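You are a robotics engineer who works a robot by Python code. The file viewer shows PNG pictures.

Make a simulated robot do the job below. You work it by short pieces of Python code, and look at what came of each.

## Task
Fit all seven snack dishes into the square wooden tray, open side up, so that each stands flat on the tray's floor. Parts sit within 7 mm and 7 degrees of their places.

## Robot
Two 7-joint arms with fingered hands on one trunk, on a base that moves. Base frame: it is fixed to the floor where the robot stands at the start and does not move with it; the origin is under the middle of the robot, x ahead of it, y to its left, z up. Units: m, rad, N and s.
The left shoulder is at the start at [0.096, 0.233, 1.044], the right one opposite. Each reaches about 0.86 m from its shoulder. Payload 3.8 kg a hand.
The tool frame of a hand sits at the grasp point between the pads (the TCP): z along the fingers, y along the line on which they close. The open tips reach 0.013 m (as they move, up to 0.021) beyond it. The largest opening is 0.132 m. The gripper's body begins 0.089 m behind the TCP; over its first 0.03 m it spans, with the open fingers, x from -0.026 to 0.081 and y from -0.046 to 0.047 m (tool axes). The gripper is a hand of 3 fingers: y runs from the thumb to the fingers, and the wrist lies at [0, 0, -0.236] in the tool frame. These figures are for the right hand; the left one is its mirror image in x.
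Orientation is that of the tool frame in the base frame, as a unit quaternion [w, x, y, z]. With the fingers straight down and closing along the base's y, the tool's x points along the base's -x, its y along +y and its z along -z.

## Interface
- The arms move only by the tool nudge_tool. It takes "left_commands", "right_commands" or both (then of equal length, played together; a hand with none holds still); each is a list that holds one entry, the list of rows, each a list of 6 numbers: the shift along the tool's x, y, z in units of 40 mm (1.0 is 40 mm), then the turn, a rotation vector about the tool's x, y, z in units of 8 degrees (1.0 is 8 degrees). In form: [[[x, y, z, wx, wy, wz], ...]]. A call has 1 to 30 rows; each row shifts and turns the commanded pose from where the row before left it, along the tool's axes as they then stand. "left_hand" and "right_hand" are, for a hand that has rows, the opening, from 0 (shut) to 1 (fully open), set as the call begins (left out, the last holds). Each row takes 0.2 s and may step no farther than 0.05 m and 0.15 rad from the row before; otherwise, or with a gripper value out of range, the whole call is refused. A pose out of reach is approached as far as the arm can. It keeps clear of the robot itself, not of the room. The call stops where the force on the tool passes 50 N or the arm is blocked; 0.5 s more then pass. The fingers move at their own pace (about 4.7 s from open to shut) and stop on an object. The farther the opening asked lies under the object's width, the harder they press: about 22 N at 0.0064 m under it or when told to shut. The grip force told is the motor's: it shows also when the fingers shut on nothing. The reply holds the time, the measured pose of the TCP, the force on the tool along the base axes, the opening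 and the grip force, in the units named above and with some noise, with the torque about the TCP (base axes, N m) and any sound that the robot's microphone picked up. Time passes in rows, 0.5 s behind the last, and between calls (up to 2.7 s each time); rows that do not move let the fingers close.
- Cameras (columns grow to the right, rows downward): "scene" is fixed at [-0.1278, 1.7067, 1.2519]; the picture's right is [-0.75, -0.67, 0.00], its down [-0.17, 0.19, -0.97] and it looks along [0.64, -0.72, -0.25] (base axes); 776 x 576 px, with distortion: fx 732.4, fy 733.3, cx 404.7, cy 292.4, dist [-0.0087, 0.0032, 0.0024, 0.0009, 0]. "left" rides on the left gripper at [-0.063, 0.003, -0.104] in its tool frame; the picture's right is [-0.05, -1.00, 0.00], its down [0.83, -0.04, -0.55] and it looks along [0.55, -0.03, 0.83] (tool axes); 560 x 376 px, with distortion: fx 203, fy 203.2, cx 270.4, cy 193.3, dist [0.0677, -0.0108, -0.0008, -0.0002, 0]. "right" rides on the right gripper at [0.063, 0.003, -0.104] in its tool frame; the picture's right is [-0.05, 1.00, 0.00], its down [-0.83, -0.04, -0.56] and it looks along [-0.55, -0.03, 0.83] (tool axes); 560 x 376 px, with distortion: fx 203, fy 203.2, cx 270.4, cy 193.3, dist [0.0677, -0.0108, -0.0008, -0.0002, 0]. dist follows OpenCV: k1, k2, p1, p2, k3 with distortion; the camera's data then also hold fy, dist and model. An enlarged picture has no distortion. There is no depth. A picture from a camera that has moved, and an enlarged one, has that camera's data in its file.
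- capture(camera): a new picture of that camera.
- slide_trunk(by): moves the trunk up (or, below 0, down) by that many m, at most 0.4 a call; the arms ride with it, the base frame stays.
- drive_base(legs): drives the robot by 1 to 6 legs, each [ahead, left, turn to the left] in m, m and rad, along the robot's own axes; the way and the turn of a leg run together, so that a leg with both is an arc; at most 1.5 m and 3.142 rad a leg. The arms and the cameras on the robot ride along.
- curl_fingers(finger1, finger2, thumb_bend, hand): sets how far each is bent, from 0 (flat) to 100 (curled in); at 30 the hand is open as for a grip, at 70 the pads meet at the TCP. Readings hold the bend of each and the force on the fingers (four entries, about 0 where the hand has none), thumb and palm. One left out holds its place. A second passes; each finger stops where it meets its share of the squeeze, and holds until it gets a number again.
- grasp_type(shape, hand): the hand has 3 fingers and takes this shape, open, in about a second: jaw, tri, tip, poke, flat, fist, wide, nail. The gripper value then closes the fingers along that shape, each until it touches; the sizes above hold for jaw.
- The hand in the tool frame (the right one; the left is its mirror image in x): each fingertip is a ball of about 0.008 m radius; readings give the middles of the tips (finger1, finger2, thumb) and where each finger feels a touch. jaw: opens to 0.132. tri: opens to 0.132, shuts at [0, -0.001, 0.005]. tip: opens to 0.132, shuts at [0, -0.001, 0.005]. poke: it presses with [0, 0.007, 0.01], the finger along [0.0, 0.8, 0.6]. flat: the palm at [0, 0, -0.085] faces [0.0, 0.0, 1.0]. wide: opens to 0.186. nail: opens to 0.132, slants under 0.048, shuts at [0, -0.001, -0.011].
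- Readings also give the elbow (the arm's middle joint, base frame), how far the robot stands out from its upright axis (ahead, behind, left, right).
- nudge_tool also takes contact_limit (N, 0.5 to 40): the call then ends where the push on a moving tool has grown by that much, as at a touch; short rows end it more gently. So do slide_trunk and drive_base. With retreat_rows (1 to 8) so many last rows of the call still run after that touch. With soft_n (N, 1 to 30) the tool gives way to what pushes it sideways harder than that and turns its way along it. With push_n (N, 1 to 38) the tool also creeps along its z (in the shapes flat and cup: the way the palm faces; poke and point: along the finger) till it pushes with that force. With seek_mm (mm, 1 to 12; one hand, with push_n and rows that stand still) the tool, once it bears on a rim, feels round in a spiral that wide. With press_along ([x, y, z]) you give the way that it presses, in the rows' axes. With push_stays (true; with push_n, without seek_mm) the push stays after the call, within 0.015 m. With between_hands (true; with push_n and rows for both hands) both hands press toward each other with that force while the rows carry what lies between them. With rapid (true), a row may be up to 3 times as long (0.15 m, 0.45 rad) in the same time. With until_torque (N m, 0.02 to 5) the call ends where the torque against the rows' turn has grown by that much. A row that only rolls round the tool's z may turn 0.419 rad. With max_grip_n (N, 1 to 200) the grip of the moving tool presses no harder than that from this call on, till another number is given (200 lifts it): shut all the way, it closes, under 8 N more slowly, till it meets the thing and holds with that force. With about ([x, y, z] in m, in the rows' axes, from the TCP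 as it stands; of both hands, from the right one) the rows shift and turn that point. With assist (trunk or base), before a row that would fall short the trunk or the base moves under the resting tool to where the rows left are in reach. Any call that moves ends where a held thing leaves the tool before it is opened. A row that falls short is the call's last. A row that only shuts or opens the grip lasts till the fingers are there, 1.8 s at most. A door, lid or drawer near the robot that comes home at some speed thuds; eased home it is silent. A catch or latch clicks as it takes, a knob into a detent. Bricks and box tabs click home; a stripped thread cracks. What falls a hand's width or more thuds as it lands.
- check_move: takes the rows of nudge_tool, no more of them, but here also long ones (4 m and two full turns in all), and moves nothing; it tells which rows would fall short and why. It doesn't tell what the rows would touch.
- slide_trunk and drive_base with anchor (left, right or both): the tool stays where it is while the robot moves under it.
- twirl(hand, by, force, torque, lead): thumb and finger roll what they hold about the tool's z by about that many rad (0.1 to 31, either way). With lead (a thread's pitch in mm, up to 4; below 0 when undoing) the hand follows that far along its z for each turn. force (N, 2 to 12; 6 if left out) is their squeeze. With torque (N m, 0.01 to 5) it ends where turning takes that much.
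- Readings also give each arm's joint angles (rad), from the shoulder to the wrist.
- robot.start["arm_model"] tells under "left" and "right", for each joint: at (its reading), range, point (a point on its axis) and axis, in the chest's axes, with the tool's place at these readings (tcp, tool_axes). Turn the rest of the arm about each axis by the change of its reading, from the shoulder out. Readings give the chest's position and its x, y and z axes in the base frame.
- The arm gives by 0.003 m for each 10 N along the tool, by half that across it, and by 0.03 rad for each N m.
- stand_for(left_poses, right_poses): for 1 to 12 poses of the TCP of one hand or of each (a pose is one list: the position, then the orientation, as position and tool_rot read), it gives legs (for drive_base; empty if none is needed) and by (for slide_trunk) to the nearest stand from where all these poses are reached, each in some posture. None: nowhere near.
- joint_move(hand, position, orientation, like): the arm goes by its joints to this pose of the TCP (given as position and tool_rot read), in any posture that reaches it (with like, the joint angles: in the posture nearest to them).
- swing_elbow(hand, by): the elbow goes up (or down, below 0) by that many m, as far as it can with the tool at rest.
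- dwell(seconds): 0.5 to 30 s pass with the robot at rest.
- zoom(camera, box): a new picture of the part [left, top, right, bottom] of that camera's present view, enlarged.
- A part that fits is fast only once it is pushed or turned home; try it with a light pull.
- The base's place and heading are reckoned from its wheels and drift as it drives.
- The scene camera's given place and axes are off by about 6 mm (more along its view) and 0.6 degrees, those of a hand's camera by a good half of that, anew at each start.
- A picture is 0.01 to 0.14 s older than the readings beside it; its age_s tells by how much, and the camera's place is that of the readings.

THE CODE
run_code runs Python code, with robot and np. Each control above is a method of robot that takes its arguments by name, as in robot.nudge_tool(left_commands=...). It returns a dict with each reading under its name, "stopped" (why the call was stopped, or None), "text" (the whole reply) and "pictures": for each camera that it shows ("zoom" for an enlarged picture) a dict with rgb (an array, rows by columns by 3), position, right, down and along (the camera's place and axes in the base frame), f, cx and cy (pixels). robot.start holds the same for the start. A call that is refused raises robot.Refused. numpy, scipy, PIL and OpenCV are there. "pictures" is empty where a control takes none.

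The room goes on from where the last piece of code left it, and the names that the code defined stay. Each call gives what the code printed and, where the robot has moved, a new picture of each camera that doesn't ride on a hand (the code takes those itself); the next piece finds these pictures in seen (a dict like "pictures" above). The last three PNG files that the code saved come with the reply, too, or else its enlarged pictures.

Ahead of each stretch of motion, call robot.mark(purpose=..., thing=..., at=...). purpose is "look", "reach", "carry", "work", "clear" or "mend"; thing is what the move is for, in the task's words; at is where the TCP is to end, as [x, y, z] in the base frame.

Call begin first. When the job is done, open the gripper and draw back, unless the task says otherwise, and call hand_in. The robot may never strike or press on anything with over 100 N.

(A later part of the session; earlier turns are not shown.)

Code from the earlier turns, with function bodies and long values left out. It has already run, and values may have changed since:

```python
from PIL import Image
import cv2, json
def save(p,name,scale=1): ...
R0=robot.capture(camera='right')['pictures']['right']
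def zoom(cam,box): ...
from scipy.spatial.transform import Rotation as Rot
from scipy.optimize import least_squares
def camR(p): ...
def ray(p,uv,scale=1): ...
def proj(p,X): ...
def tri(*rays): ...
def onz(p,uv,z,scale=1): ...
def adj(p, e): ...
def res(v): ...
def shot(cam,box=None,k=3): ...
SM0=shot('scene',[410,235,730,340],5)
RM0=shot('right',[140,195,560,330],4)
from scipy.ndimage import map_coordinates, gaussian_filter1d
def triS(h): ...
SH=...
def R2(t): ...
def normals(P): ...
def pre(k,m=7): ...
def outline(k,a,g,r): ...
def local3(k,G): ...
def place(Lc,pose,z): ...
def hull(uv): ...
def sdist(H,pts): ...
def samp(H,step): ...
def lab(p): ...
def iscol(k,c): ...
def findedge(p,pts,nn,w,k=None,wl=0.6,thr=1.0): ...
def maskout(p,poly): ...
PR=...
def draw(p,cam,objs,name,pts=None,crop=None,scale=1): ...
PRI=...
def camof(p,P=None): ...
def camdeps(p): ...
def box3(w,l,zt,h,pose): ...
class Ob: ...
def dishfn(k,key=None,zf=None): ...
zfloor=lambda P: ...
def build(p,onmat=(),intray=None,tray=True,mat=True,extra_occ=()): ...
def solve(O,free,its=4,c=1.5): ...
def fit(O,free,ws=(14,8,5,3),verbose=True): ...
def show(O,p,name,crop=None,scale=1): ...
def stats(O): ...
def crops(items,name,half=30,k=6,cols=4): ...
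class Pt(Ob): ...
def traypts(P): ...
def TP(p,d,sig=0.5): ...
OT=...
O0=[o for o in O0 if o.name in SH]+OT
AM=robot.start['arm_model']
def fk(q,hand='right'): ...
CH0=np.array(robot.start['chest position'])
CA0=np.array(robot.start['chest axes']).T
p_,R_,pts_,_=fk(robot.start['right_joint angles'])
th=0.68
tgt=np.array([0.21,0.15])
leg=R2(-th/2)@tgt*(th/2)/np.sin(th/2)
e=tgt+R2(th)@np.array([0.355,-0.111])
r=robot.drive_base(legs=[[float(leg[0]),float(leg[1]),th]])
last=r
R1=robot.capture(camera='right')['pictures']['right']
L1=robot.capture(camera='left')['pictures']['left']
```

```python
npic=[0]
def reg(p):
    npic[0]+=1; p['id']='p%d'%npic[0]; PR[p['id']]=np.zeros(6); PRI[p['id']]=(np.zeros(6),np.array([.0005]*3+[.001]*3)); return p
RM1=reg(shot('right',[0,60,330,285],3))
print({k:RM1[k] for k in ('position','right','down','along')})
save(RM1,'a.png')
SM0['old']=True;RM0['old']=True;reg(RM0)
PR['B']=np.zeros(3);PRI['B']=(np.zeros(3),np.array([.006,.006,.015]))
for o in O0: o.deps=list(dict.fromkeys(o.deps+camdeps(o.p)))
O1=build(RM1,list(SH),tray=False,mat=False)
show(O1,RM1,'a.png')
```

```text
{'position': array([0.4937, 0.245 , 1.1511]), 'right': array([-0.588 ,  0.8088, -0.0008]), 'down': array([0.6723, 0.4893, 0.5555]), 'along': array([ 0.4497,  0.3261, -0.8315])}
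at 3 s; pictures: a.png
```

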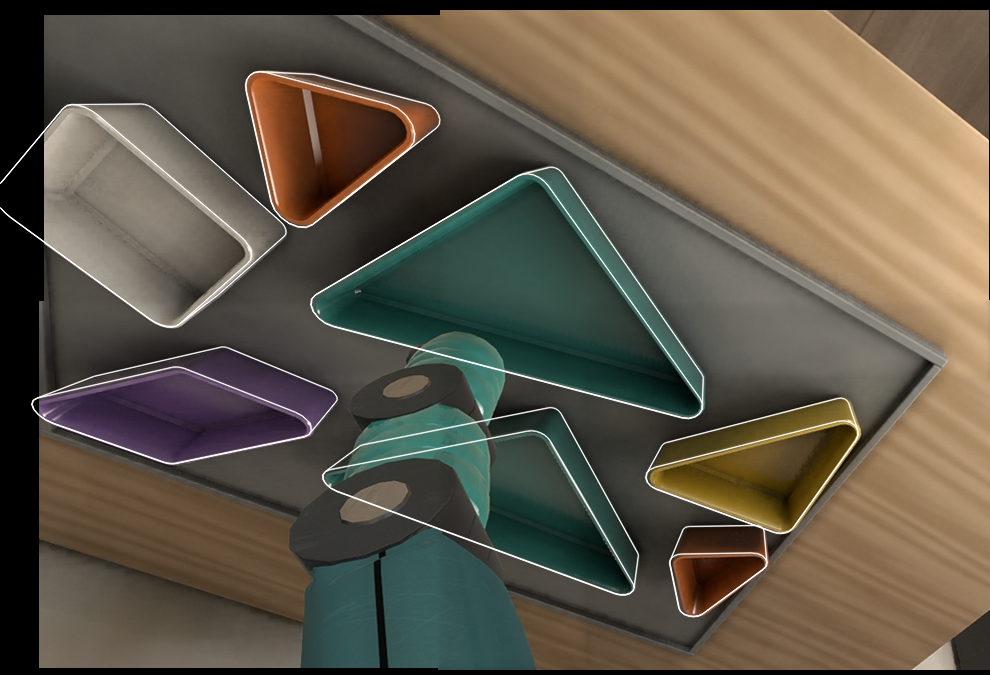

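```python
maskout(RM1,[(400,355),(440,322),(500,335),(515,370),(500,520),(545,675),(295,675),(283,530),(345,465),(345,385)])
ALL=O0+O1
def ids(O): return list(dict.fromkeys(o.p['id'] for o in O if 'id' in o.p))
fit(ALL,['G','z0','Escene','Eright','tray','T','B']+list(SH)+ids(ALL),ws=(6,4,3)); stats(O1)
def quatR(q): return Rot.from_quat([q[1],q[2],q[3],q[0]]).as_matrix()
def meas(r): return np.array(r['right_position']),quatR(r['right_tool_rot'])
def toolR(n,al):
    y=np.array([np.cos(n)*np.cos(al),np.sin(n)*np.cos(al),-np.sin(al)]); z=np.array([-np.cos(n)*np.sin(al),-np.sin(n)*np.sin(al),-np.cos(al)])
    return np.stack([np.cross(y,z),y,z],1)
def torows(poses):
    return [list(map(float,np.r_[Ra.T@(pb-pa)/0.04,Rot.from_matrix(Ra.T@Rb).as_rotvec()/np.radians(8)])) for (pa,Ra),(pb,Rb) in zip(poses[:-1],poses[1:])]
rad=np.radians
# places in the tray's frame (units of a, from the middle), and heading of edge 0's normal
LAY={'tealB':(4/3,0,0),'tealA':(0,-4/3,-90),'yellow':(-4/3,4/3,-45),'purple':(-1.5,-0.5,0),'orangeB':(-2/3,0,180),'white':(0,1,45),'orangeA':(1,5/3,90)}
def goal(k,off=(0,0)):
    x,y,t=LAY[k]; return np.r_[PR['tray'][:2]+R2(PR['tray'][2])@(np.array([x,y])*PR['G'][0]+off),PR['tray'][2]+rad(t)]
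def gripat(k,pose,zb,edge,al,depth=0.009,s=0.0):
    # TCP pose whose pinch centre lies in the middle of the wall, depth under the rim
    a,gt,rt,gb,rb,h=PR['G']; P=SH[k]*a; n=normals(P)[edge]
    m=(P[edge]+P[(edge+1)%len(P)])/2-n*(gt+(gb-gt)*depth/h+0.0015)+s*np.array([-n[1],n[0]])
    c=np.r_[pose[:2]+R2(pose[2])@m,zb+h-depth]; R=toolR(np.arctan2(n[1],n[0])+pose[2],al)
    return c-R@np.array([0,-0.0005,0.005]),R
def up(P,d): return P[0]+np.array([0,0,d]),P[1]
cur=meas(last)
def chk(poses): return robot.check_move(right_commands=[torows(poses)])['text']
for k,e,al in (('tealB',0,13),('tealA',0,13),('purple',0,9),('orangeB',2,8)):
    g=gripat(k,PR[k],PR['z0'][0],e,rad(al)); pl=gripat(k,goal(k),zfloor(PR),e,rad(al))
    print(k,g[0],pl[0]); print(chk([cur,up(g,.05),g,up(g,.07),up(pl,.06),pl]))
im=np.full((700,700,3),255,np.uint8)
for k in SH:
    X=place(local3(k,PR['G']),goal(k),0); X=X[:len(X)//2,:2]-PR['tray'][:2]
    cv2.polylines(im,[(350-X[:,::-1]*2300).astype(np.int32)],True,(0,0,0))
Image.fromarray(im).save('a.png')
```

```text
G [0.0646 0.001  0.0108 0.0049 0.007  0.0322] +- [0.0004 0.0002 0.0003 0.0003 0.0004 0.0002]
z0 [0.8032] +- [0.0037]
Escene [ 0.0006 -0.0014 -0.0006  0.0033 -0.0078  0.0018] +- [0.0044 0.0035 0.0075 0.0007 0.0027 0.001 ]
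Eright [ 0.0002 -0.      0.0017  0.0018  0.0069  0.0085] +- [0.0027 0.0026 0.0038 0.0016 0.002  0.0025]
tray [ 0.7281 -0.3057  0.0304] +- [0.0044 0.0042 0.0036]
T [0.2571 0.2823 0.8179 0.0125 0.0207] +- [0.0015 0.0013 0.0037 0.0008 0.0005]
B [-0.0007 -0.0007  0.0049] +- [0.0018 0.0027 0.0021]
tealA [0.7092 0.204  0.3025] +- [0.0035 0.0031 0.0037]
tealB [0.8629 0.2494 0.0639] +- [0.0039 0.0033 0.0053]
yellow [ 0.7322  0.3799 -2.2138] +- [0.0035 0.0031 0.0052]
orangeA [0.6808 0.0932 1.1544] +- [0.0036 0.0032 0.0088]
orangeB [0.8404 0.4073 1.4373] +- [0.0037 0.0033 0.009 ]
white [ 0.7806  0.0206 -0.3789] +- [0.0039 0.0035 0.0072]
purple [0.9046 0.055  0.8493] +- [0.0042 0.0036 0.0054]
p2 [-0.      0.     -0.      0.0001  0.0003  0.0003] +- [0.0005 0.0005 0.0005 0.0009 0.0009 0.001 ]
p1 [ 0.     -0.      0.0001  0.      0.      0.    ] +- [0.0005 0.0005 0.0005 0.0009 0.0009 0.001 ]
[('p1', 'tealA', 133, 0.1, 0.1), ('p1', 'tealB', 50, -0.1, 0.1), ('p1', 'yellow', 71, 0.1, 0.2), ('p1', 'orangeA', 48, -0.1, 0.1), ('p1', 'orangeB', 28, -0.2, 0.2), ('p1', 'white', 78, 0.2, 0.2), ('p1', 'purple', 78, -0.0, 0.1)]
tealB [0.9039 0.2521 0.8312] [ 0.8552 -0.3019  0.8334]
every row is in reach
right fingertips at the last pose, as now bent (base frame): [[0.925, -0.29, 0.813], [0.926, -0.314, 0.813], [0.78, -0.306, 0.847]]
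tealA [0.7483 0.2162 0.8312] [ 0.732  -0.4328  0.8334]
right hand would fall short: row 4, 5 (row 4: joint 2 at its end (1 is at the shoulder); short by 0.267 m and 0.768 rad; another posture of the arm reaches the last pose; with assist the robot looks for a place from which the rows are in reach)
right fingertips at the last pose, as now bent (base frame): [[0.745, -0.505, 0.813], [0.721, -0.506, 0.813], [0.729, -0.361, 0.847]]
purple [0.9001 0.0988 0.8313] [ 0.6612 -0.3078  0.8335]
right hand would fall short: row 4, 5 (row 4: joint 2 at its end (1 is at the shoulder); short by 0.141 m and 0.244 rad; another posture of the arm reaches the last pose; with assist the robot looks for a place from which the rows are in reach)
right fingertips at the last pose, as now bent (base frame): [[0.732, -0.296, 0.818], [0.733, -0.32, 0.818], [0.586, -0.312, 0.842]]
orangeB [0.8695 0.3943 0.8313] [ 0.6932 -0.2762  0.8335]
right hand would fall short: row 1, 2, 3, 4, 5 (row 1: joint 7 at its end (1 is at the shoulder); short by 0.101 m and 0.82 rad; another posture of the arm reaches the last pose; with assist the robot looks for a place from which the rows are in reach)
right fingertips at the last pose, as now bent (base frame): [[0.734, -0.217, 0.819], [0.751, -0.234, 0.819], [0.641, -0.333, 0.841]]
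at 3 s; pictures: scene, a.png
```

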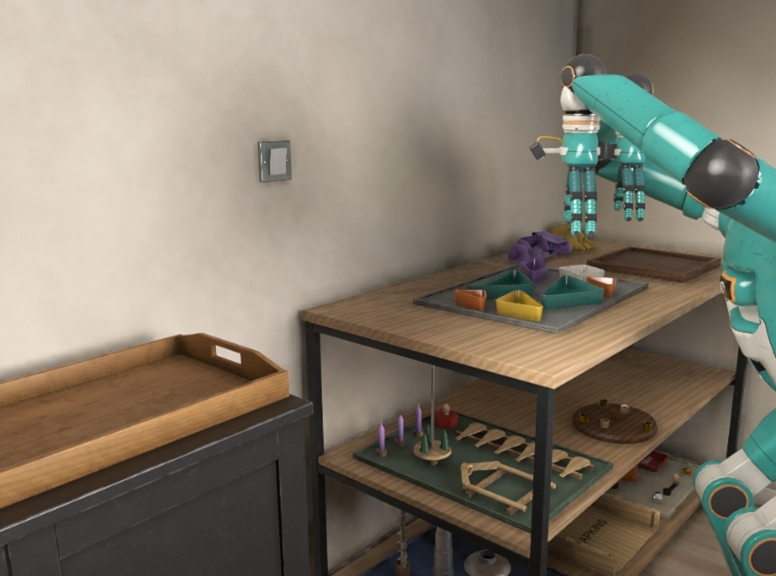

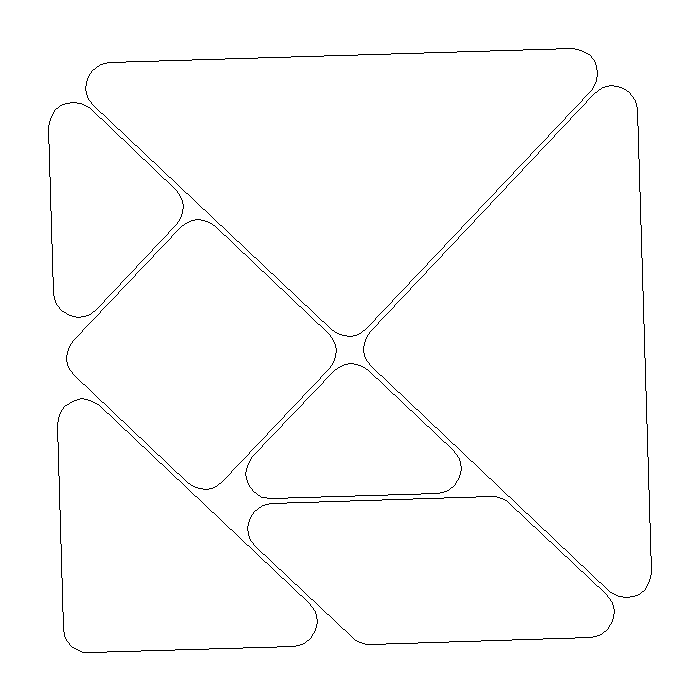

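```python
RG=np.array(AM['right']['range'])
def chest(r): return np.array(r['chest position']),np.array(r['chest axes']).T
def ik(P,ez,q0,r=None):
    ch,ca=chest(r or last)
    def f(q):
        p,R,pts,_=fk(q); return np.r_[(ch+ca@p-P[0])*10,Rot.from_matrix(P[1].T@ca@R).as_rotvec(),((ch+ca@pts[3])[2]-ez)*0.5,(q-q0)*1e-3]
    s=least_squares(f,np.clip(q0,RG[:,0]+1e-3,RG[:,1]-1e-3),bounds=(RG[:,0],RG[:,1]),max_nfev=40)
    return s.x,np.linalg.norm(s.fun[:6]),ch+ca@fk(s.x)[2][3]
def slerp(A,B,t): return A[0]+(B[0]-A[0])*t,A[1]@Rot.from_rotvec(Rot.from_matrix(A[1].T@B[1]).as_rotvec()*t).as_matrix()
def flip(P): return P[0],P[1]@np.diag([-1,-1,1])
seq=[('cur',cur)]
for k,e,al,fl in (('tealB',0,13,0),('tealA',0,13,0),('yellow',0,10,1),('purple',0,9,0),('orangeB',2,8,0),('white',0,9,0),('orangeA',0,8,0)):
    ps=PR[k].copy()
    if k=='white': ps[2]+=np.pi/2
    g=gripat(k,ps,PR['z0'][0],e,rad(al)); pl=gripat(k,goal(k),zfloor(PR),e,rad(al))
    if fl: g=flip(g);pl=flip(pl)
    seq+=[(k+' pick',up(g,.05)),(k+' place',up(pl,.05))]
q=np.array(last['right_joint angles'])
for (_,A),(nm,B) in zip(seq[:-1],seq[1:]):
    worst=0
    for t in np.linspace(0,1,7)[1:]:
        q,er,el=ik(slerp(A,B,t),1.0,q); worst=max(worst,er)
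    print(nm,q.round(2),round(er,3),round(worst,3),el.round(2))
print(chk([s[1] for s in seq[:7]]))
```

```text
tealB pick [ 1.83  1.06 -0.79  0.86  1.46 -2.01  0.84] 0.003 0.008 [0.74 0.06 1.04]
tealB place [-0.2   1.62  0.95  0.8   1.43 -2.01 -0.15] 0.003 0.003 [ 0.62 -0.24  1.05]
tealA pick [ 1.51  1.3  -0.57  1.75  1.77 -2.01  1.24] 0.001 0.003 [ 0.74 -0.04  1.01]
tealA place [-0.58  1.23  1.55  0.83  1.41 -2.01  1.06] 0.002 0.002 [ 0.5  -0.31  1.03]
yellow pick [ 1.69  1.03 -0.72  1.88  1.41 -1.86  0.89] 0.0 0.0 [0.74 0.05 1.  ]
yellow place [-0.69  0.95  1.51  1.93  1.77 -2.01 -2.  ] 0.001 0.001 [ 0.42 -0.33  1.01]
purple pick [ 1.47  1.46 -0.58  1.34  1.51 -2.01  0.08] 0.002 0.002 [ 0.73 -0.08  1.03]
purple place [-0.77  0.96  1.5   1.79  1.63 -2.01  0.16] 0.002 0.002 [ 0.41 -0.33  1.03]
orangeB pick [ 1.82  0.7  -0.37  0.86  0.98 -1.99  1.95] 0.0 0.001 [0.72 0.15 1.  ]
orangeB place [-0.7   1.04  1.48  1.89  1.55 -2.01 -0.47] 0.002 0.002 [ 0.44 -0.33  1.02]
white pick [ 0.86  1.6   0.    1.88  1.67 -2.01  0.04] 0.002 0.002 [ 0.69 -0.16  1.03]
white place [-0.57  1.28  1.35  1.8   1.57 -2.01 -0.29] 0.002 0.002 [ 0.52 -0.31  1.03]
orangeA pick [ 1.03  1.53 -0.09  2.23  1.84 -2.01  0.55] 0.001 0.002 [ 0.7  -0.14  1.02]
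orangeA place [-0.4   1.33  1.26  1.84  1.47 -2.01 -0.99] 0.001 0.002 [ 0.55 -0.29  1.01]
right hand would fall short: row 4, 5, 6 (row 4: joint 2 at its end (1 is at the shoulder); short by 0.266 m and 0.768 rad; another posture of the arm reaches the last pose; with assist the robot looks for a place from which the rows are in reach)
right fingertips at the last pose, as now bent (base frame): [[0.597, -0.202, 0.892], [0.614, -0.184, 0.892], [0.713, -0.294, 0.868]]
at 3 s; pictures: scene
```

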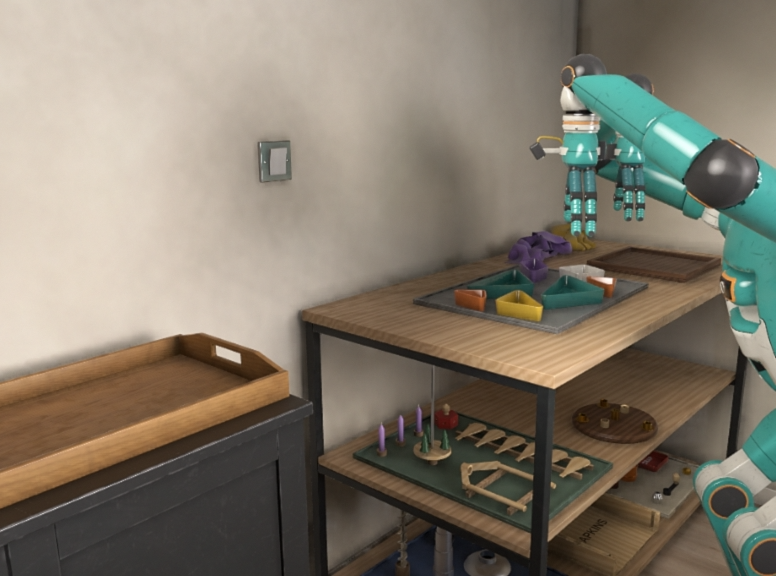

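```python
D=dict(seq)
def chk(poses,full=False):
    r=robot.check_move(right_commands=[torows(poses)]); return r if full else r['text'].split('\n')[0][:170]
print(chk([cur,D['tealB pick']],True))
SHO=np.array([0.42,0.026,1.04])
def wrist(P): return P[0]-0.236*P[1][:,2]
def arc(A,B,n=6,bulge=0.0):
    out=[]; wa=wrist(A)-SHO; wb=wrist(B)-SHO
    for t in np.linspace(0,1,n+1)[1:]:
        R=slerp(A,B,t)[1]; az=np.arctan2(wa[1],wa[0])*(1-t)+np.arctan2(wb[1],wb[0])*t
        rr=min(0.6,np.hypot(*wa[:2])*(1-t)+np.hypot(*wb[:2])*t+bulge*np.sin(np.pi*t)) if t<1 else np.hypot(*wb[:2])
        out.append((SHO+[rr*np.cos(az),rr*np.sin(az),wa[2]*(1-t)+wb[2]*t]+0.236*R[:,2],R))
    return out
for k in ('tealA','yellow','purple','white','orangeA'):
    for b in (0,0.1,0.2):
        print(k,b,chk([cur,D['tealB pick'],D['tealB place'],D[k+' pick']]+arc(D[k+' pick'],D[k+' place'],6,b)+[D['white pick']]))
```

```text
{'stopped': None, 'text': 'every row is in reach\nright fingertips at the last pose, as now bent (base frame): [[0.974, 0.266, 0.86], [0.975, 0.243, 0.86], [0.83, 0.245, 0.895]]', 'every row is in reach': '', 'right fingertips at the last pose, as now bent (base frame)': [[0.974, 0.266, 0.86], [0.975, 0.243, 0.86], [0.83, 0.245, 0.895]], 'pictures': {}}
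tealA 0 every row is in reach
tealA 0.1 every row is in reach
tealA 0.2 every row is in reach
yellow 0 right hand would fall short: row 8, 9, 10 (row 8: joint 2 at its end (1 is at the shoulder); short by 0.013 m and 0.017 rad; another posture of the arm reaches the last p
yellow 0.1 right hand would fall short: row 9, 10 (row 9: joint 2 at its end (1 is at the shoulder); short by 0.11 m and 0.192 rad; another posture of the arm reaches the last pose;
yellow 0.2 right hand would fall short: row 9, 10 (row 9: joint 2 at its end (1 is at the shoulder); short by 0.1 m and 0.14 rad; another posture of the arm reaches the last pose; w
purple 0 right hand would fall short: row 8, 9, 10 (row 8: joint 2 at its end (1 is at the shoulder); short by 0.025 m and 0.035 rad; another posture of the arm reaches the last p
purple 0.1 right hand would fall short: row 9, 10 (row 9: joint 2 at its end (1 is at the shoulder); short by 0.077 m and 0.105 rad; another posture of the arm reaches the last pose
purple 0.2 right hand would fall short: row 9, 10 (row 9: joint 2 at its end (1 is at the shoulder); short by 0.067 m and 0.07 rad; another posture of the arm reaches the last pose;
white 0 every row is in reach
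white 0.1 every row is in reach
white 0.2 every row is in reach
orangeA 0 every row is in reach
orangeA 0.1 every row is in reach
orangeA 0.2 every row is in reach
at 3 s; pictures: scene
```

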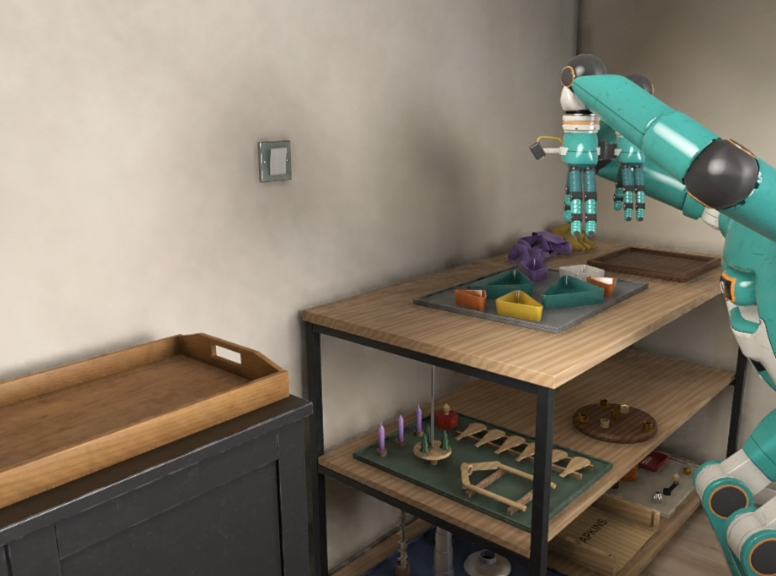

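```python
def xf(P,dz=0,dth=0,dxy=(0,0)):
    Rb=Rot.from_rotvec([0,0,-dth]).as_matrix()
    return Rb@(P[0]-SHO-[dxy[0],dxy[1],dz])+SHO,Rb@P[1]
for kw in (dict(dz=0.03),dict(dz=0.06),dict(dz=0.1),dict(dth=-0.2)):
    for k in ('yellow','purple','orangeB'):
        for b in (0,0.1):
            ps=[D['tealB pick'],D['tealB place'],D[k+' pick']]+arc(D[k+' pick'],D[k+' place'],6,b)+[up(D[k+' place'],-.05),D[k+' place'],D['white pick']]
            print(kw,k,b,chk([cur]+[xf(P,**kw) for P in ps])[:140])
```

```text
{'dz': 0.03} yellow 0 right hand would fall short: row 9, 10, 11, 12 (row 9: joint 2 at its end (1 is at the shoulder); short by 0.124 m and 0.244 rad; another po
{'dz': 0.03} yellow 0.1 right hand would fall short: row 9, 10, 11, 12 (row 9: joint 2 at its end (1 is at the shoulder); short by 0.099 m and 0.175 rad; another po
{'dz': 0.03} purple 0 right hand would fall short: row 8, 9, 10, 11, 12 (row 8: joint 2 at its end (1 is at the shoulder); short by 0.007 m and 0.017 rad; another
{'dz': 0.03} purple 0.1 right hand would fall short: row 9, 11, 12 (row 9: joint 2 at its end (1 is at the shoulder); short by 0.052 m and 0.07 rad; another posture
{'dz': 0.03} orangeB 0 right hand would fall short: row 9, 10, 11, 12 (row 9: joint 2 at its end (1 is at the shoulder); short by 0.069 m and 0.209 rad; another po
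{'dz': 0.03} orangeB 0.1 right hand would fall short: row 9, 10, 11, 12 (row 9: joint 2 at its end (1 is at the shoulder); short by 0.058 m and 0.14 rad; another pos
{'dz': 0.06} yellow 0 right hand would fall short: row 9, 10, 11, 12 (row 9: joint 2 at its end (1 is at the shoulder); short by 0.103 m and 0.192 rad; another po
{'dz': 0.06} yellow 0.1 right hand would fall short: row 9, 11, 12 (row 9: joint 2 at its end (1 is at the shoulder); short by 0.075 m and 0.14 rad; another posture
{'dz': 0.06} purple 0 right hand would fall short: row 12 (row 12: joint 2, 5 at its end (1 is at the shoulder); short by 0.394 m and 1.152 rad; another posture o
{'dz': 0.06} purple 0.1 right hand would fall short: row 12 (row 12: joint 2, 5 at its end (1 is at the shoulder); short by 0.382 m and 1.134 rad; another posture o
{'dz': 0.06} orangeB 0 right hand would fall short: row 9, 11, 12 (row 9: joint 2 at its end (1 is at the shoulder); short by 0.046 m and 0.14 rad; another posture
{'dz': 0.06} orangeB 0.1 right hand would fall short: row 9, 11, 12 (row 9: joint 2 at its end (1 is at the shoulder); short by 0.037 m and 0.087 rad; another postur
{'dz': 0.1} yellow 0 right hand would fall short: row 12 (row 12: joint 2, 5 at its end (1 is at the shoulder); short by 0.293 m and 1.117 rad; another posture o
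{'dz': 0.1} yellow 0.1 right hand would fall short: row 12 (row 12: joint 2, 5 at its end (1 is at the shoulder); short by 0.293 m and 1.117 rad; another posture o
{'dz': 0.1} purple 0 every row is in reach
{'dz': 0.1} purple 0.1 every row is in reach
{'dz': 0.1} orangeB 0 every row is in reach
{'dz': 0.1} orangeB 0.1 every row is in reach
{'dth': -0.2} yellow 0 right hand would fall short: row 9, 10, 11, 12 (row 9: joint 2 at its end (1 is at the shoulder); short by 0.053 m and 0.105 rad; another po
{'dth': -0.2} yellow 0.1 right hand would fall short: row 9, 10, 11, 12 (row 9: joint 2 at its end (1 is at the shoulder); short by 0.042 m and 0.07 rad; another pos
{'dth': -0.2} purple 0 right hand would fall short: row 9, 10, 11, 12 (row 9: joint 2 at its end (1 is at the shoulder); short by 0.029 m and 0.052 rad; another po
{'dth': -0.2} purple 0.1 right hand would fall short: row 9, 10, 11, 12 (row 9: joint 2 at its end (1 is at the shoulder); short by 0.023 m and 0.035 rad; another po
{'dth': -0.2} orangeB 0 right hand would fall short: row 9, 11 (row 9: joint 2 at its end (1 is at the shoulder); short by 0.01 m and 0.035 rad; another posture of 
{'dth': -0.2} orangeB 0.1 right hand would fall short: row 9, 11 (row 9: joint 2 at its end (1 is at the shoulder); short by 0.009 m and 0.017 rad; another posture of
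at 3 s; pictures: scene
```

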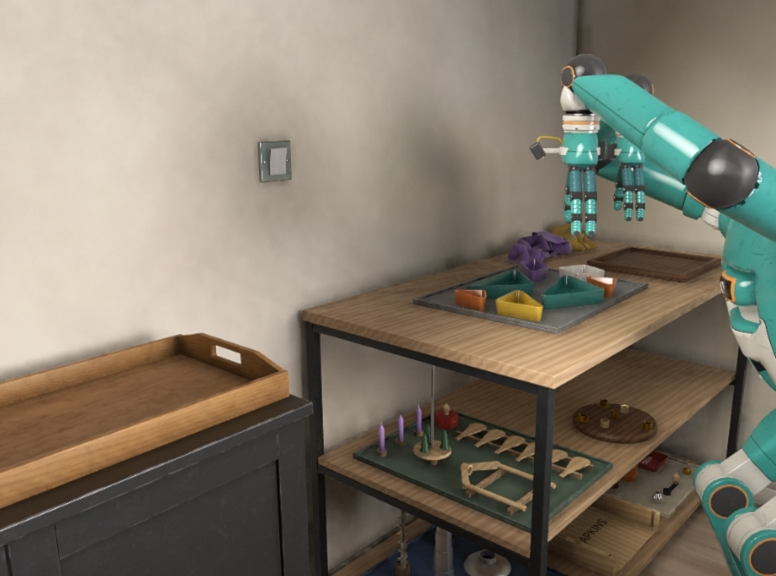

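```python
def path(keys,n=None,vmax=0.042,wmax=0.135,smooth=0.02):
    # flowing path through key poses with rounded corners and eased ends
    seg=[max(np.linalg.norm(B[0]-A[0]),np.linalg.norm(Rot.from_matrix(A[1].T@B[1]).as_rotvec())*vmax/wmax,1e-6) for A,B in zip(keys[:-1],keys[1:])]
    S=np.r_[0,np.cumsum(seg)]; ss=np.linspace(0,S[-1],301); Pp=[];Q=[]
    for s_ in ss:
        i=min(np.searchsorted(S,s_,side='right')-1,len(seg)-1); p,R=slerp(keys[i],keys[i+1],(s_-S[i])/seg[i]); q=Rot.from_matrix(R).as_quat()
        if Q and q@Q[-1]<0: q=-q
        Pp.append(p);Q.append(q)
    V=np.c_[Pp,Q]
    if len(keys)>2:
        Vp=np.r_[2*V[0]-V[:0:-1],V,2*V[-1]-V[-2::-1]]; V=gaussian_filter1d(Vp,min(70,smooth/S[-1]*300),axis=0)[300:601]
    def prof(n):
        t=np.arange(n)+0.5; v=np.minimum(1,np.minimum(t,n-t)/3.5); return v
    m=2
    while prof(m).sum()*vmax<S[-1]: m+=1
    n=max(n or 0,m); v=prof(n); u=np.r_[0,np.cumsum(v)]/v.sum()*S[-1]
    W=np.stack([np.interp(u,ss,V[:,j]) for j in range(7)],1)
    return [(w[:3],Rot.from_quat(w[3:]).as_matrix()) for w in W]
def brief(r):
    print('t',r['time'],'stopped',r['stopped'],'| pos',r['right_position'],'F',r['right_wrist_force'],'T',r['right_ft_torque'],'w',r['right_width'],'grip',r['right_gripper_force'],r['right_finger forces'])
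    print('  q',r['right_joint angles'],'elbow',r['right_elbow'],'chest',r['chest position'],'tips',r['right_fingertips'])
    for k in r:
        if k not in robot.start: print('  ',k,':',r[k])
def go(keys,n=None,hold=0,smooth=0.02,vmax=0.042,**kw):
    global cmd,last
    ps=path([cmd]+list(keys),n,smooth=smooth,vmax=vmax); rows=torows(ps)+[[0.0]*6]*hold
    c=robot.check_move(right_commands=[rows])['text']
    if not c.startswith('every row'): print('NOT RUN',c); return None
    r=robot.nudge_tool(right_commands=[rows],**kw); last=r; cmd=ps[-1]; print(len(rows),'rows'); brief(r)
    m=meas(r); print('  meas-cmd mm',(m[0]-cmd[0])*1000,'deg',np.degrees(Rot.from_matrix(m[1]@cmd[1].T).as_rotvec()))
    return r
def mark(purpose,thing,P): robot.mark(purpose=purpose,thing=thing,at=[float(x) for x in P[0]])
# camera mount as the readings give it
RC=np.array([[-0.0525,0.9986,0.0],[-0.8308,-0.0437,-0.5548],[-0.5541,-0.0291,0.832]]).T
u_,_,v_=np.linalg.svd(RC);RC=u_@v_; TC=np.array([0.063,0.003,-0.104])
def tcpof(p): R=camR(p)@RC.T; return p['position']-R@TC,R
print(tcpof(RM1)[0],meas(last)[0],tcpof(R0)[0],robot.start['right_position'])
ch,ca=chest(last); print(ch+ca@fk(last['right_joint angles'])[0])
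cmd=((tcpof(RM1)[0]+meas(last)[0])/2,toolR(np.pi/2+0.6805,0))
g=gripat('tealB',PR['tealB'],PR['z0'][0],0,rad(13))
mark('reach','large teal snack dish',g)
r=go([up(g,0.055)],n=21,right_hand=0.17)
H1=robot.capture(camera='right')['pictures']['right']; save(H1,'a.png',2)
SZ=zoom('scene',[420,190,570,320]); save(SZ,'b.png',1.5)
print(tcpof(H1)[0]-cmd[0])
```

```text
[0.5446 0.2823 1.0472] [0.5451 0.2832 1.0479] [ 0.3541 -0.1113  1.0479] [0.3552, -0.111, 1.0478]
[0.5444 0.2808 1.0479]
21 rows
t 7.2 stopped None | pos [0.9034, 0.2504, 0.8878] F [0.6, 0.0, 0.0] T [0.01, -0.02, 0.01] w 0.0229 grip 0.1 [0.0, 0.1, 0.1, 0.1, 0.0, 0.0]
  q [2.084, 1.166, -1.422, 0.871, 1.899, -1.801, 0.815] elbow [0.7424, 0.0476, 1.0927] chest [0.2373, 0.1756, 1.0318] tips [[0.0129, 0.0183, 0.0054], [-0.0121, 0.0191, 0.0049], [0.0001, -0.0192, 0.0035]]
   right joints allow a turn about the tool's z of : [2.269, -3.84]
  meas-cmd mm [-0.4931 -1.6668  1.6194] deg [ 0.1556 -0.082  -0.1721]
[-0.001  -0.0016  0.0005]
at 7 s; pictures: scene, a.png, b.png
```

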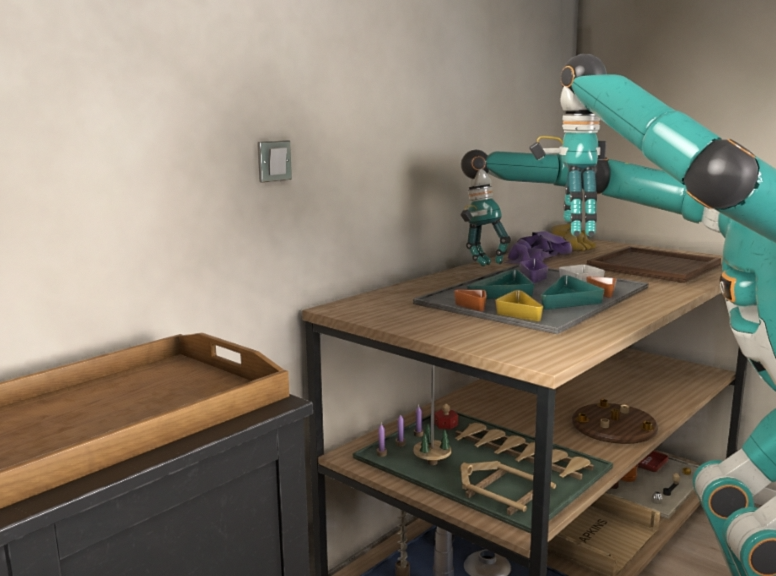

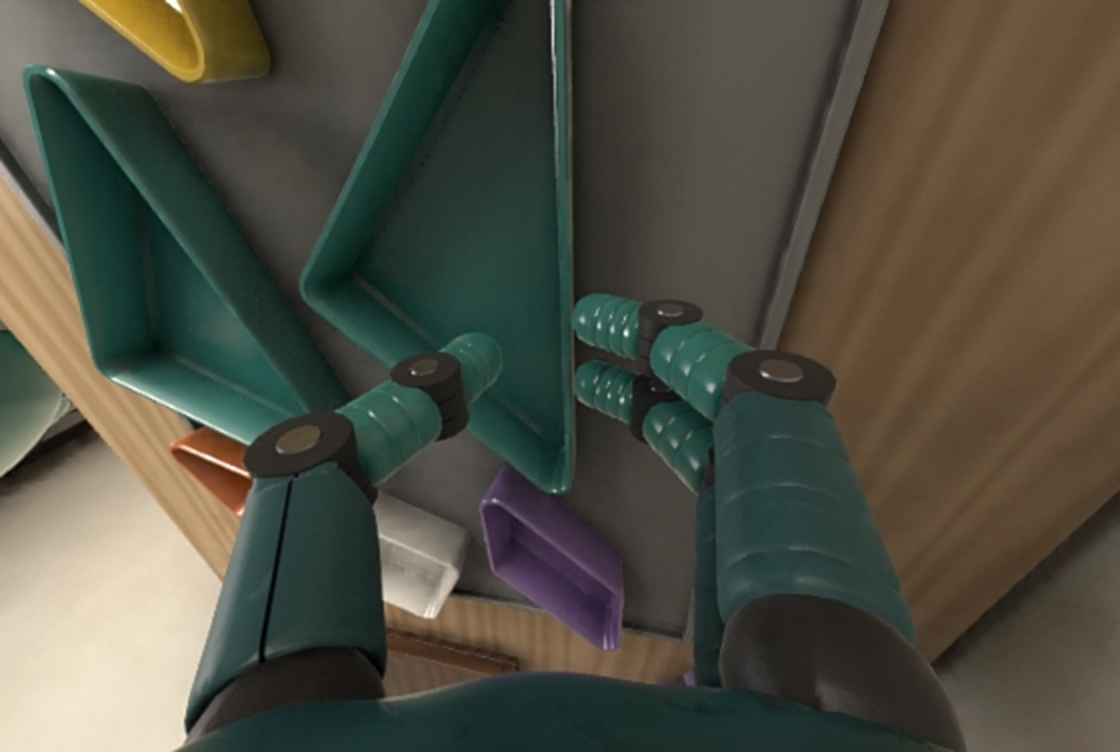

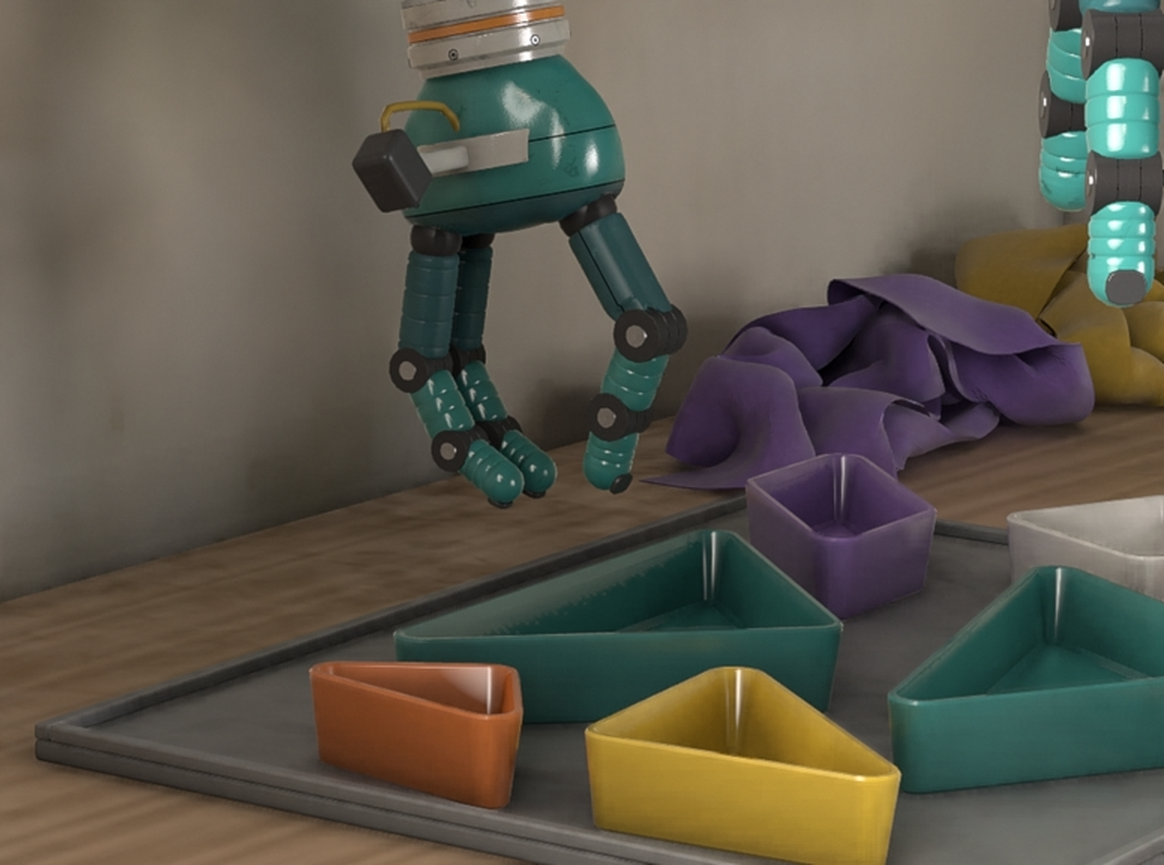

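```python
RM2=reg(shot('right',None,2)); RM2['r']=last
RT2=shot('right',[200,130,340,224],4); RT2['r']=last
def toolcam(p,P):
    q=dict(position=TC,right=RC[:,0],down=RC[:,1],along=RC[:,2],f=p['f'],cx=p['cx'],cy=p['cy']); return adj(q,P['Eright'])
def ballring(c,o,r,n=48):
    d=c-o; L=np.linalg.norm(d); d=d/L; u=np.cross(d,[0,1,0.1]);u/=np.linalg.norm(u);v=np.cross(d,u); t=np.linspace(0,2*np.pi,n,endpoint=False)
    return o+d*(L-r*r/L)+r*np.sqrt(1-r*r/L/L)*(np.outer(np.cos(t),u)+np.outer(np.sin(t),v))
im=cv2.resize(RT2['rgb'],None,fx=2,fy=2,interpolation=cv2.INTER_CUBIC); cam=toolcam(RT2,PR)
for c in last['right_fingertips']:
    uv=proj(cam,ballring(np.array(c),cam['position'],0.008))*2+0.5; cv2.polylines(im,[np.round(uv*16).astype(np.int32)],True,(255,0,0),1,cv2.LINE_AA,4)
Image.fromarray(im).save('b.png')
O2=build(RM2,list(SH),tray=False,mat=False); show(O2,RM2,'a.png')
```

```text
at 7 s; pictures: b.png, a.png
```

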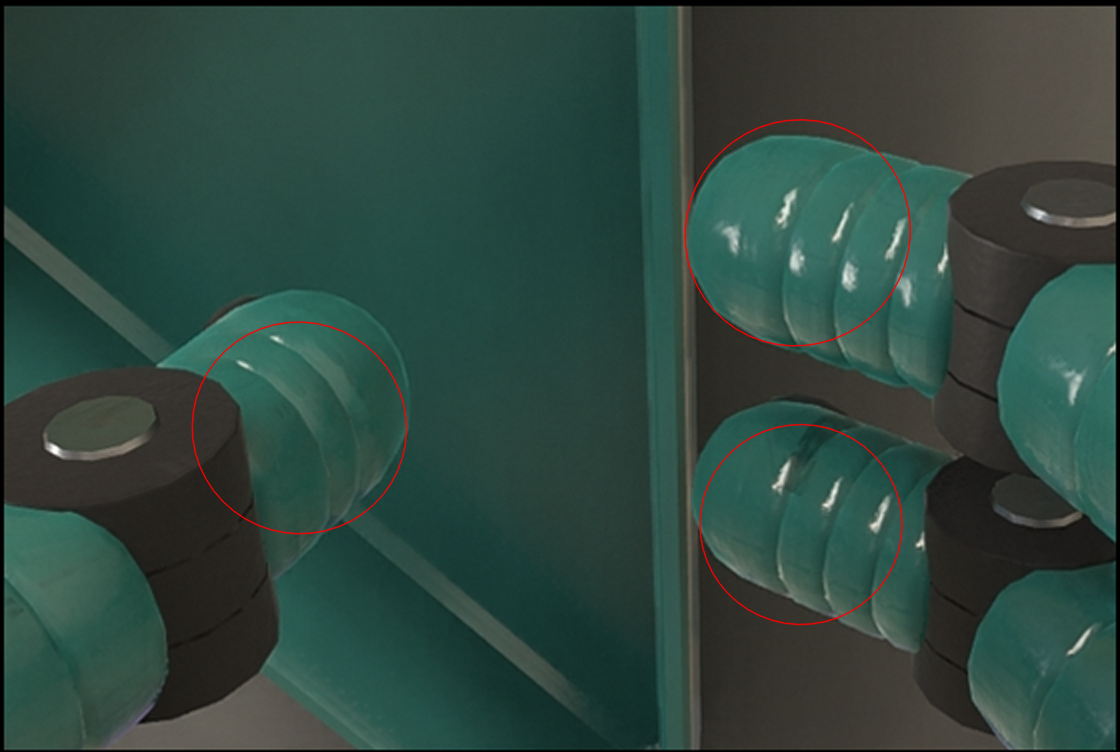

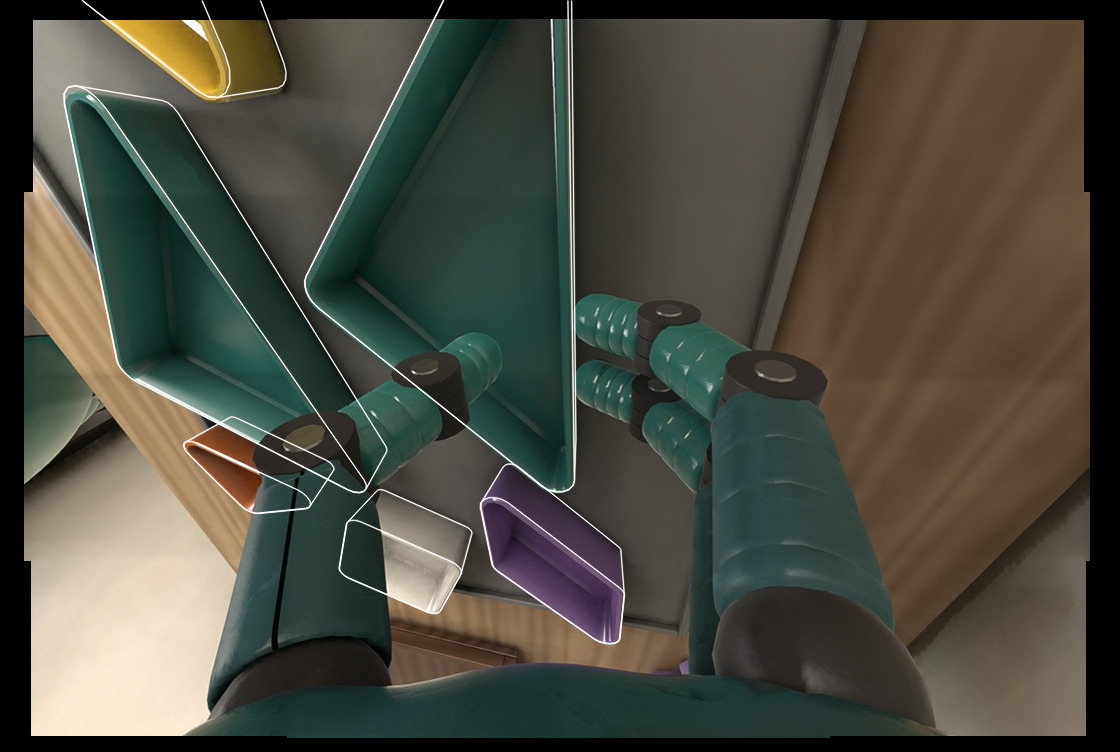

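```python
FM=[[(195,752),(200,680),(243,490),(245,440),(290,405),(335,400),(380,378),(388,355),(435,338),(470,322),(545,318),(545,400),(480,415),(450,455),(390,495),(400,660),(400,752)],
    [(525,300),(590,282),(690,292),(715,320),(760,340),(835,365),(835,410),(950,700),(950,752),(680,752),(685,500),(625,440),(525,410)],
    [(195,752),(300,675),(560,650),(950,690),(950,752)]]
def fmask(p,polys=FM):
    for poly in polys: maskout(p,(np.array(poly,float)-[540.8,386.6])/406*p['f']+[p['cx'],p['cy']])
    return p
fmask(RM2)
class TipOb(Pt):
    def uv(s,P): return proj(toolcam(s.p,P),s.fn(P))
tips=np.array(last['right_fingertips'])
OTip=[TipOb(RT2,lambda P,t=tips:t,[],np.array([(795,240),(795,497),(305,397)])/2,sig=3.5)]
SZ.update(cam='scene',old=True); SZ1=SZ
tp=tcpof(RM2); tw=tp[0]+tips@tp[1].T
crops([(SZ1,(368,316))],'b.png',half=60,k=8,cols=1)
print(proj(camof(SZ1),tw))
OTip.append(Pt(SZ1,lambda P,t=tw:t,[],(np.array([(503,483),(537,473),(604,470)])+.5)/1.5-.5,sig=1.0))
ALL=O0+O1+O2+OTip
fit(ALL,['G','z0','Escene','Eright','tray','T','B']+list(SH)+ids(ALL),ws=(6,4,3)); stats(O2); print([o.res(PR)*o.sig for o in OTip])
show(O2,RM2,'a.png')
```

```text
[[334.6882 312.824 ]
 [357.539  304.8764]
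 [402.9456 299.1796]]
G [0.0647 0.001  0.0109 0.0049 0.0071 0.0322] +- [0.0003 0.0002 0.0002 0.0002 0.0003 0.0002]
z0 [0.8079] +- [0.001]
Escene [ 0.0003 -0.0058 -0.0038  0.0034 -0.0079  0.002 ] +- [0.004  0.0016 0.0054 0.0007 0.0022 0.0009]
Eright [ 0.0003  0.0018 -0.0028  0.0007  0.0058  0.0085] +- [0.0006 0.0007 0.0012 0.0011 0.0015 0.0019]
tray [ 0.7275 -0.3068  0.03  ] +- [0.0014 0.0014 0.003 ]
T [0.2574 0.2827 0.8226 0.0125 0.0207] +- [0.0012 0.0009 0.0011 0.0008 0.0005]
B [-0.001  -0.0011  0.0045] +- [0.0014 0.0019 0.0019]
tealA [0.7089 0.2033 0.3024] +- [0.0004 0.0005 0.0031]
tealB [0.863  0.2486 0.0643] +- [0.0005 0.0006 0.003 ]
yellow [ 0.7319  0.3794 -2.2145] +- [0.0007 0.0007 0.004 ]
orangeA [0.6804 0.0926 1.1532] +- [0.0006 0.0006 0.008 ]
orangeB [0.8405 0.4068 1.4394] +- [0.0008 0.0008 0.0087]
white [ 0.7802  0.0198 -0.3803] +- [0.0006 0.0007 0.0065]
purple [0.9044 0.0541 0.8495] +- [0.0008 0.0008 0.0045]
p2 [-0.      0.0001 -0.0001  0.0004  0.0007  0.0006] +- [0.0005 0.0005 0.0005 0.0008 0.0009 0.0009]
p1 [-0.     -0.0001  0.0002  0.      0.0003  0.0003] +- [0.0005 0.0005 0.0004 0.0009 0.0009 0.0008]
p3 [ 0.0001  0.     -0.0002 -0.0004 -0.0007 -0.0005] +- [0.0005 0.0004 0.0004 0.0009 0.0009 0.0008]
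[('p3', 'tealA', 133, -0.1, 0.1), ('p3', 'tealB', 125, 0.1, 0.2), ('p3', 'yellow', 34, -0.0, 0.1), ('p3', 'orangeA', 17, -0.2, 0.4), ('p3', 'white', 26, 0.1, 0.2), ('p3', 'purple', 67, 0.1, 0.2)]
[array([ -4.0548, -11.3702,  -1.854 ,   1.1533,   1.9133,   4.1382]), array([-1.4811, -0.3767, -1.3368, -1.7414, -0.6691, -5.2859])]
at 7 s; pictures: b.png, a.png
```

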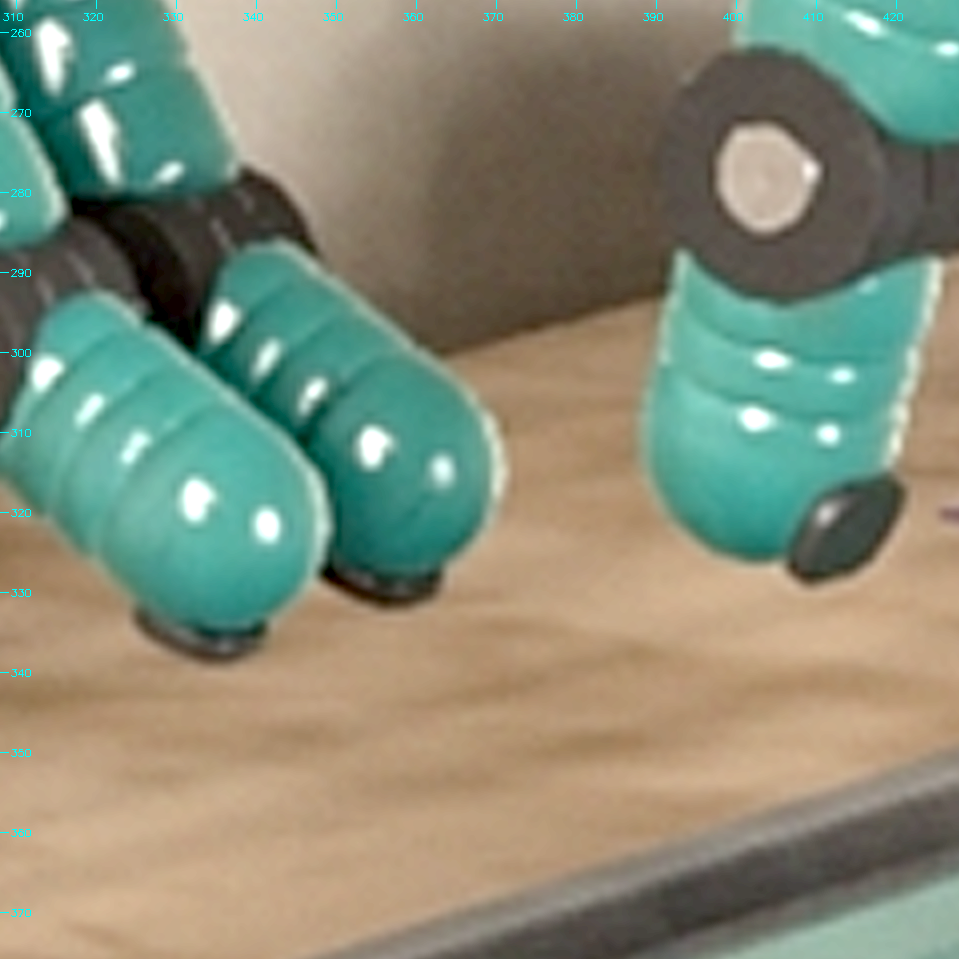

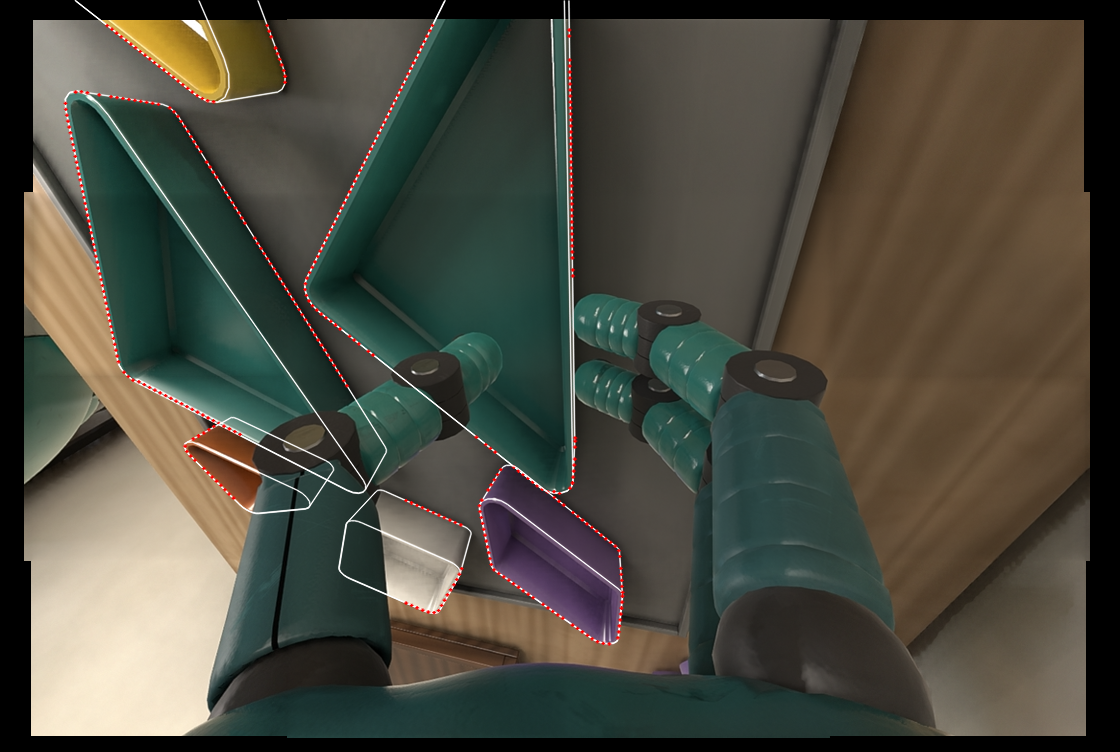

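```python
OTip[1].pts=np.array([(334,319.5),(356.5,313),(403.5,310.5)])
fit(ALL,['G','z0','Escene','Eright','tray','T','B']+list(SH)+ids(ALL),ws=(3,),verbose=False)
print(PR['z0'],PR['Eright'],PR['T'],PR['tealB'])
def gripat(k,pose,zb,edge,al,depth=0.009,s=0.0):
    a,gt,rt,gb,rb,h=PR['G']; P=SH[k]*a; n=normals(P)[edge]
    m=(P[edge]+P[(edge+1)%len(P)])/2-n*(gt+(gb-gt)*depth/h+0.002)+s*np.array([-n[1],n[0]])
    c=np.r_[pose[:2]+R2(pose[2])@m,zb+h-depth]; R=toolR(np.arctan2(n[1],n[0])+pose[2],al)
    return c-R@np.array([0,-0.0005,0.005]),R
def look(name='a.png'):
    global cmd
    p=robot.capture(camera='right')['pictures']['right']; save(p,name,2); m=tcpof(p)
    print('cam tcp',m[0],'minus cmd mm',(m[0]-cmd[0])*1000,'deg',np.degrees(Rot.from_matrix(m[1]@cmd[1].T).as_rotvec())); cmd=m; return p
cmd=tcpof(RM2)
g=gripat('tealB',PR['tealB'],PR['z0'][0],0,rad(12),0.009)
mark('reach','large teal snack dish',g)
r=go([g],n=5)
look('a.png')
if r['stopped'] is None and np.linalg.norm(r['right_wrist_force'])<4:
    r=robot.nudge_tool(right_commands=[[[0.0]*6]*3],right_hand=0.0); last=r; brief(r)
look('b.png'); save(zoom('scene',[430,220,560,320]),'c.png',1.5)
```

```text
[0.8071] [ 0.0003  0.0013 -0.0021  0.0008  0.0058  0.0086] [0.2573 0.2826 0.8218 0.0125 0.0207] [0.8628 0.2486 0.0643]
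5 rows
t 8.6 stopped None | pos [0.9038, 0.2523, 0.8343] F [0.1, 0.6, -0.1] T [0.01, -0.03, -0.01] w 0.0229 grip 0.1 [0.0, 0.0, 0.0, 0.1, 0.1, 0.0]
  q [2.004, 1.168, -1.456, 0.927, 1.909, -1.679, 0.826] elbow [0.7409, 0.0428, 1.069] chest [0.2372, 0.1756, 1.0321] tips [[0.0129, 0.0183, 0.0054], [-0.0121, 0.0191, 0.0049], [0.0001, -0.0192, 0.0035]]
   right joints allow a turn about the tool's z of : [2.269, -3.84]
  meas-cmd mm [ 0.5355  1.0734 -0.7598] deg [-0.0356  0.4285 -0.0162]
cam tcp [0.9044 0.2518 0.8345] minus cmd mm [ 1.1034  0.6098 -0.5641] deg [-0.1602  0.3287  0.0916]
t 10.7 stopped None | pos [0.9039, 0.2524, 0.8345] F [-1.3, -0.6, -0.5] T [0.02, -0.06, 0.03] w 0.0021 grip 21.6 [9.2, 9.2, 0.0, 0.0, 18.2, 0.0]
  q [2.004, 1.169, -1.456, 0.93, 1.908, -1.679, 0.827] elbow [0.7409, 0.0428, 1.069] chest [0.2374, 0.1757, 1.0321] tips [[0.0122, 0.007, 0.0042], [-0.0124, 0.0072, 0.0048], [-0.0002, -0.0082, 0.0028]]
   left_mean force : [-0.1, 0.25, -0.25]
   right_mean force : [0.09, 0.22, 0.01]
   right_touch : [[0.0127, 0.0025, 0.0045], [-0.0123, 0.0017, 0.0056], [0.0, -0.0019, 0.0016]]
   right joints allow a turn about the tool's z of : [2.269, -3.84]
cam tcp [0.9045 0.252  0.8347] minus cmd mm [0.1773 0.1192 0.251 ] deg [ 0.0115 -0.0989  0.0029]
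at 11 s; pictures: scene, a.png, b.png, c.png
```

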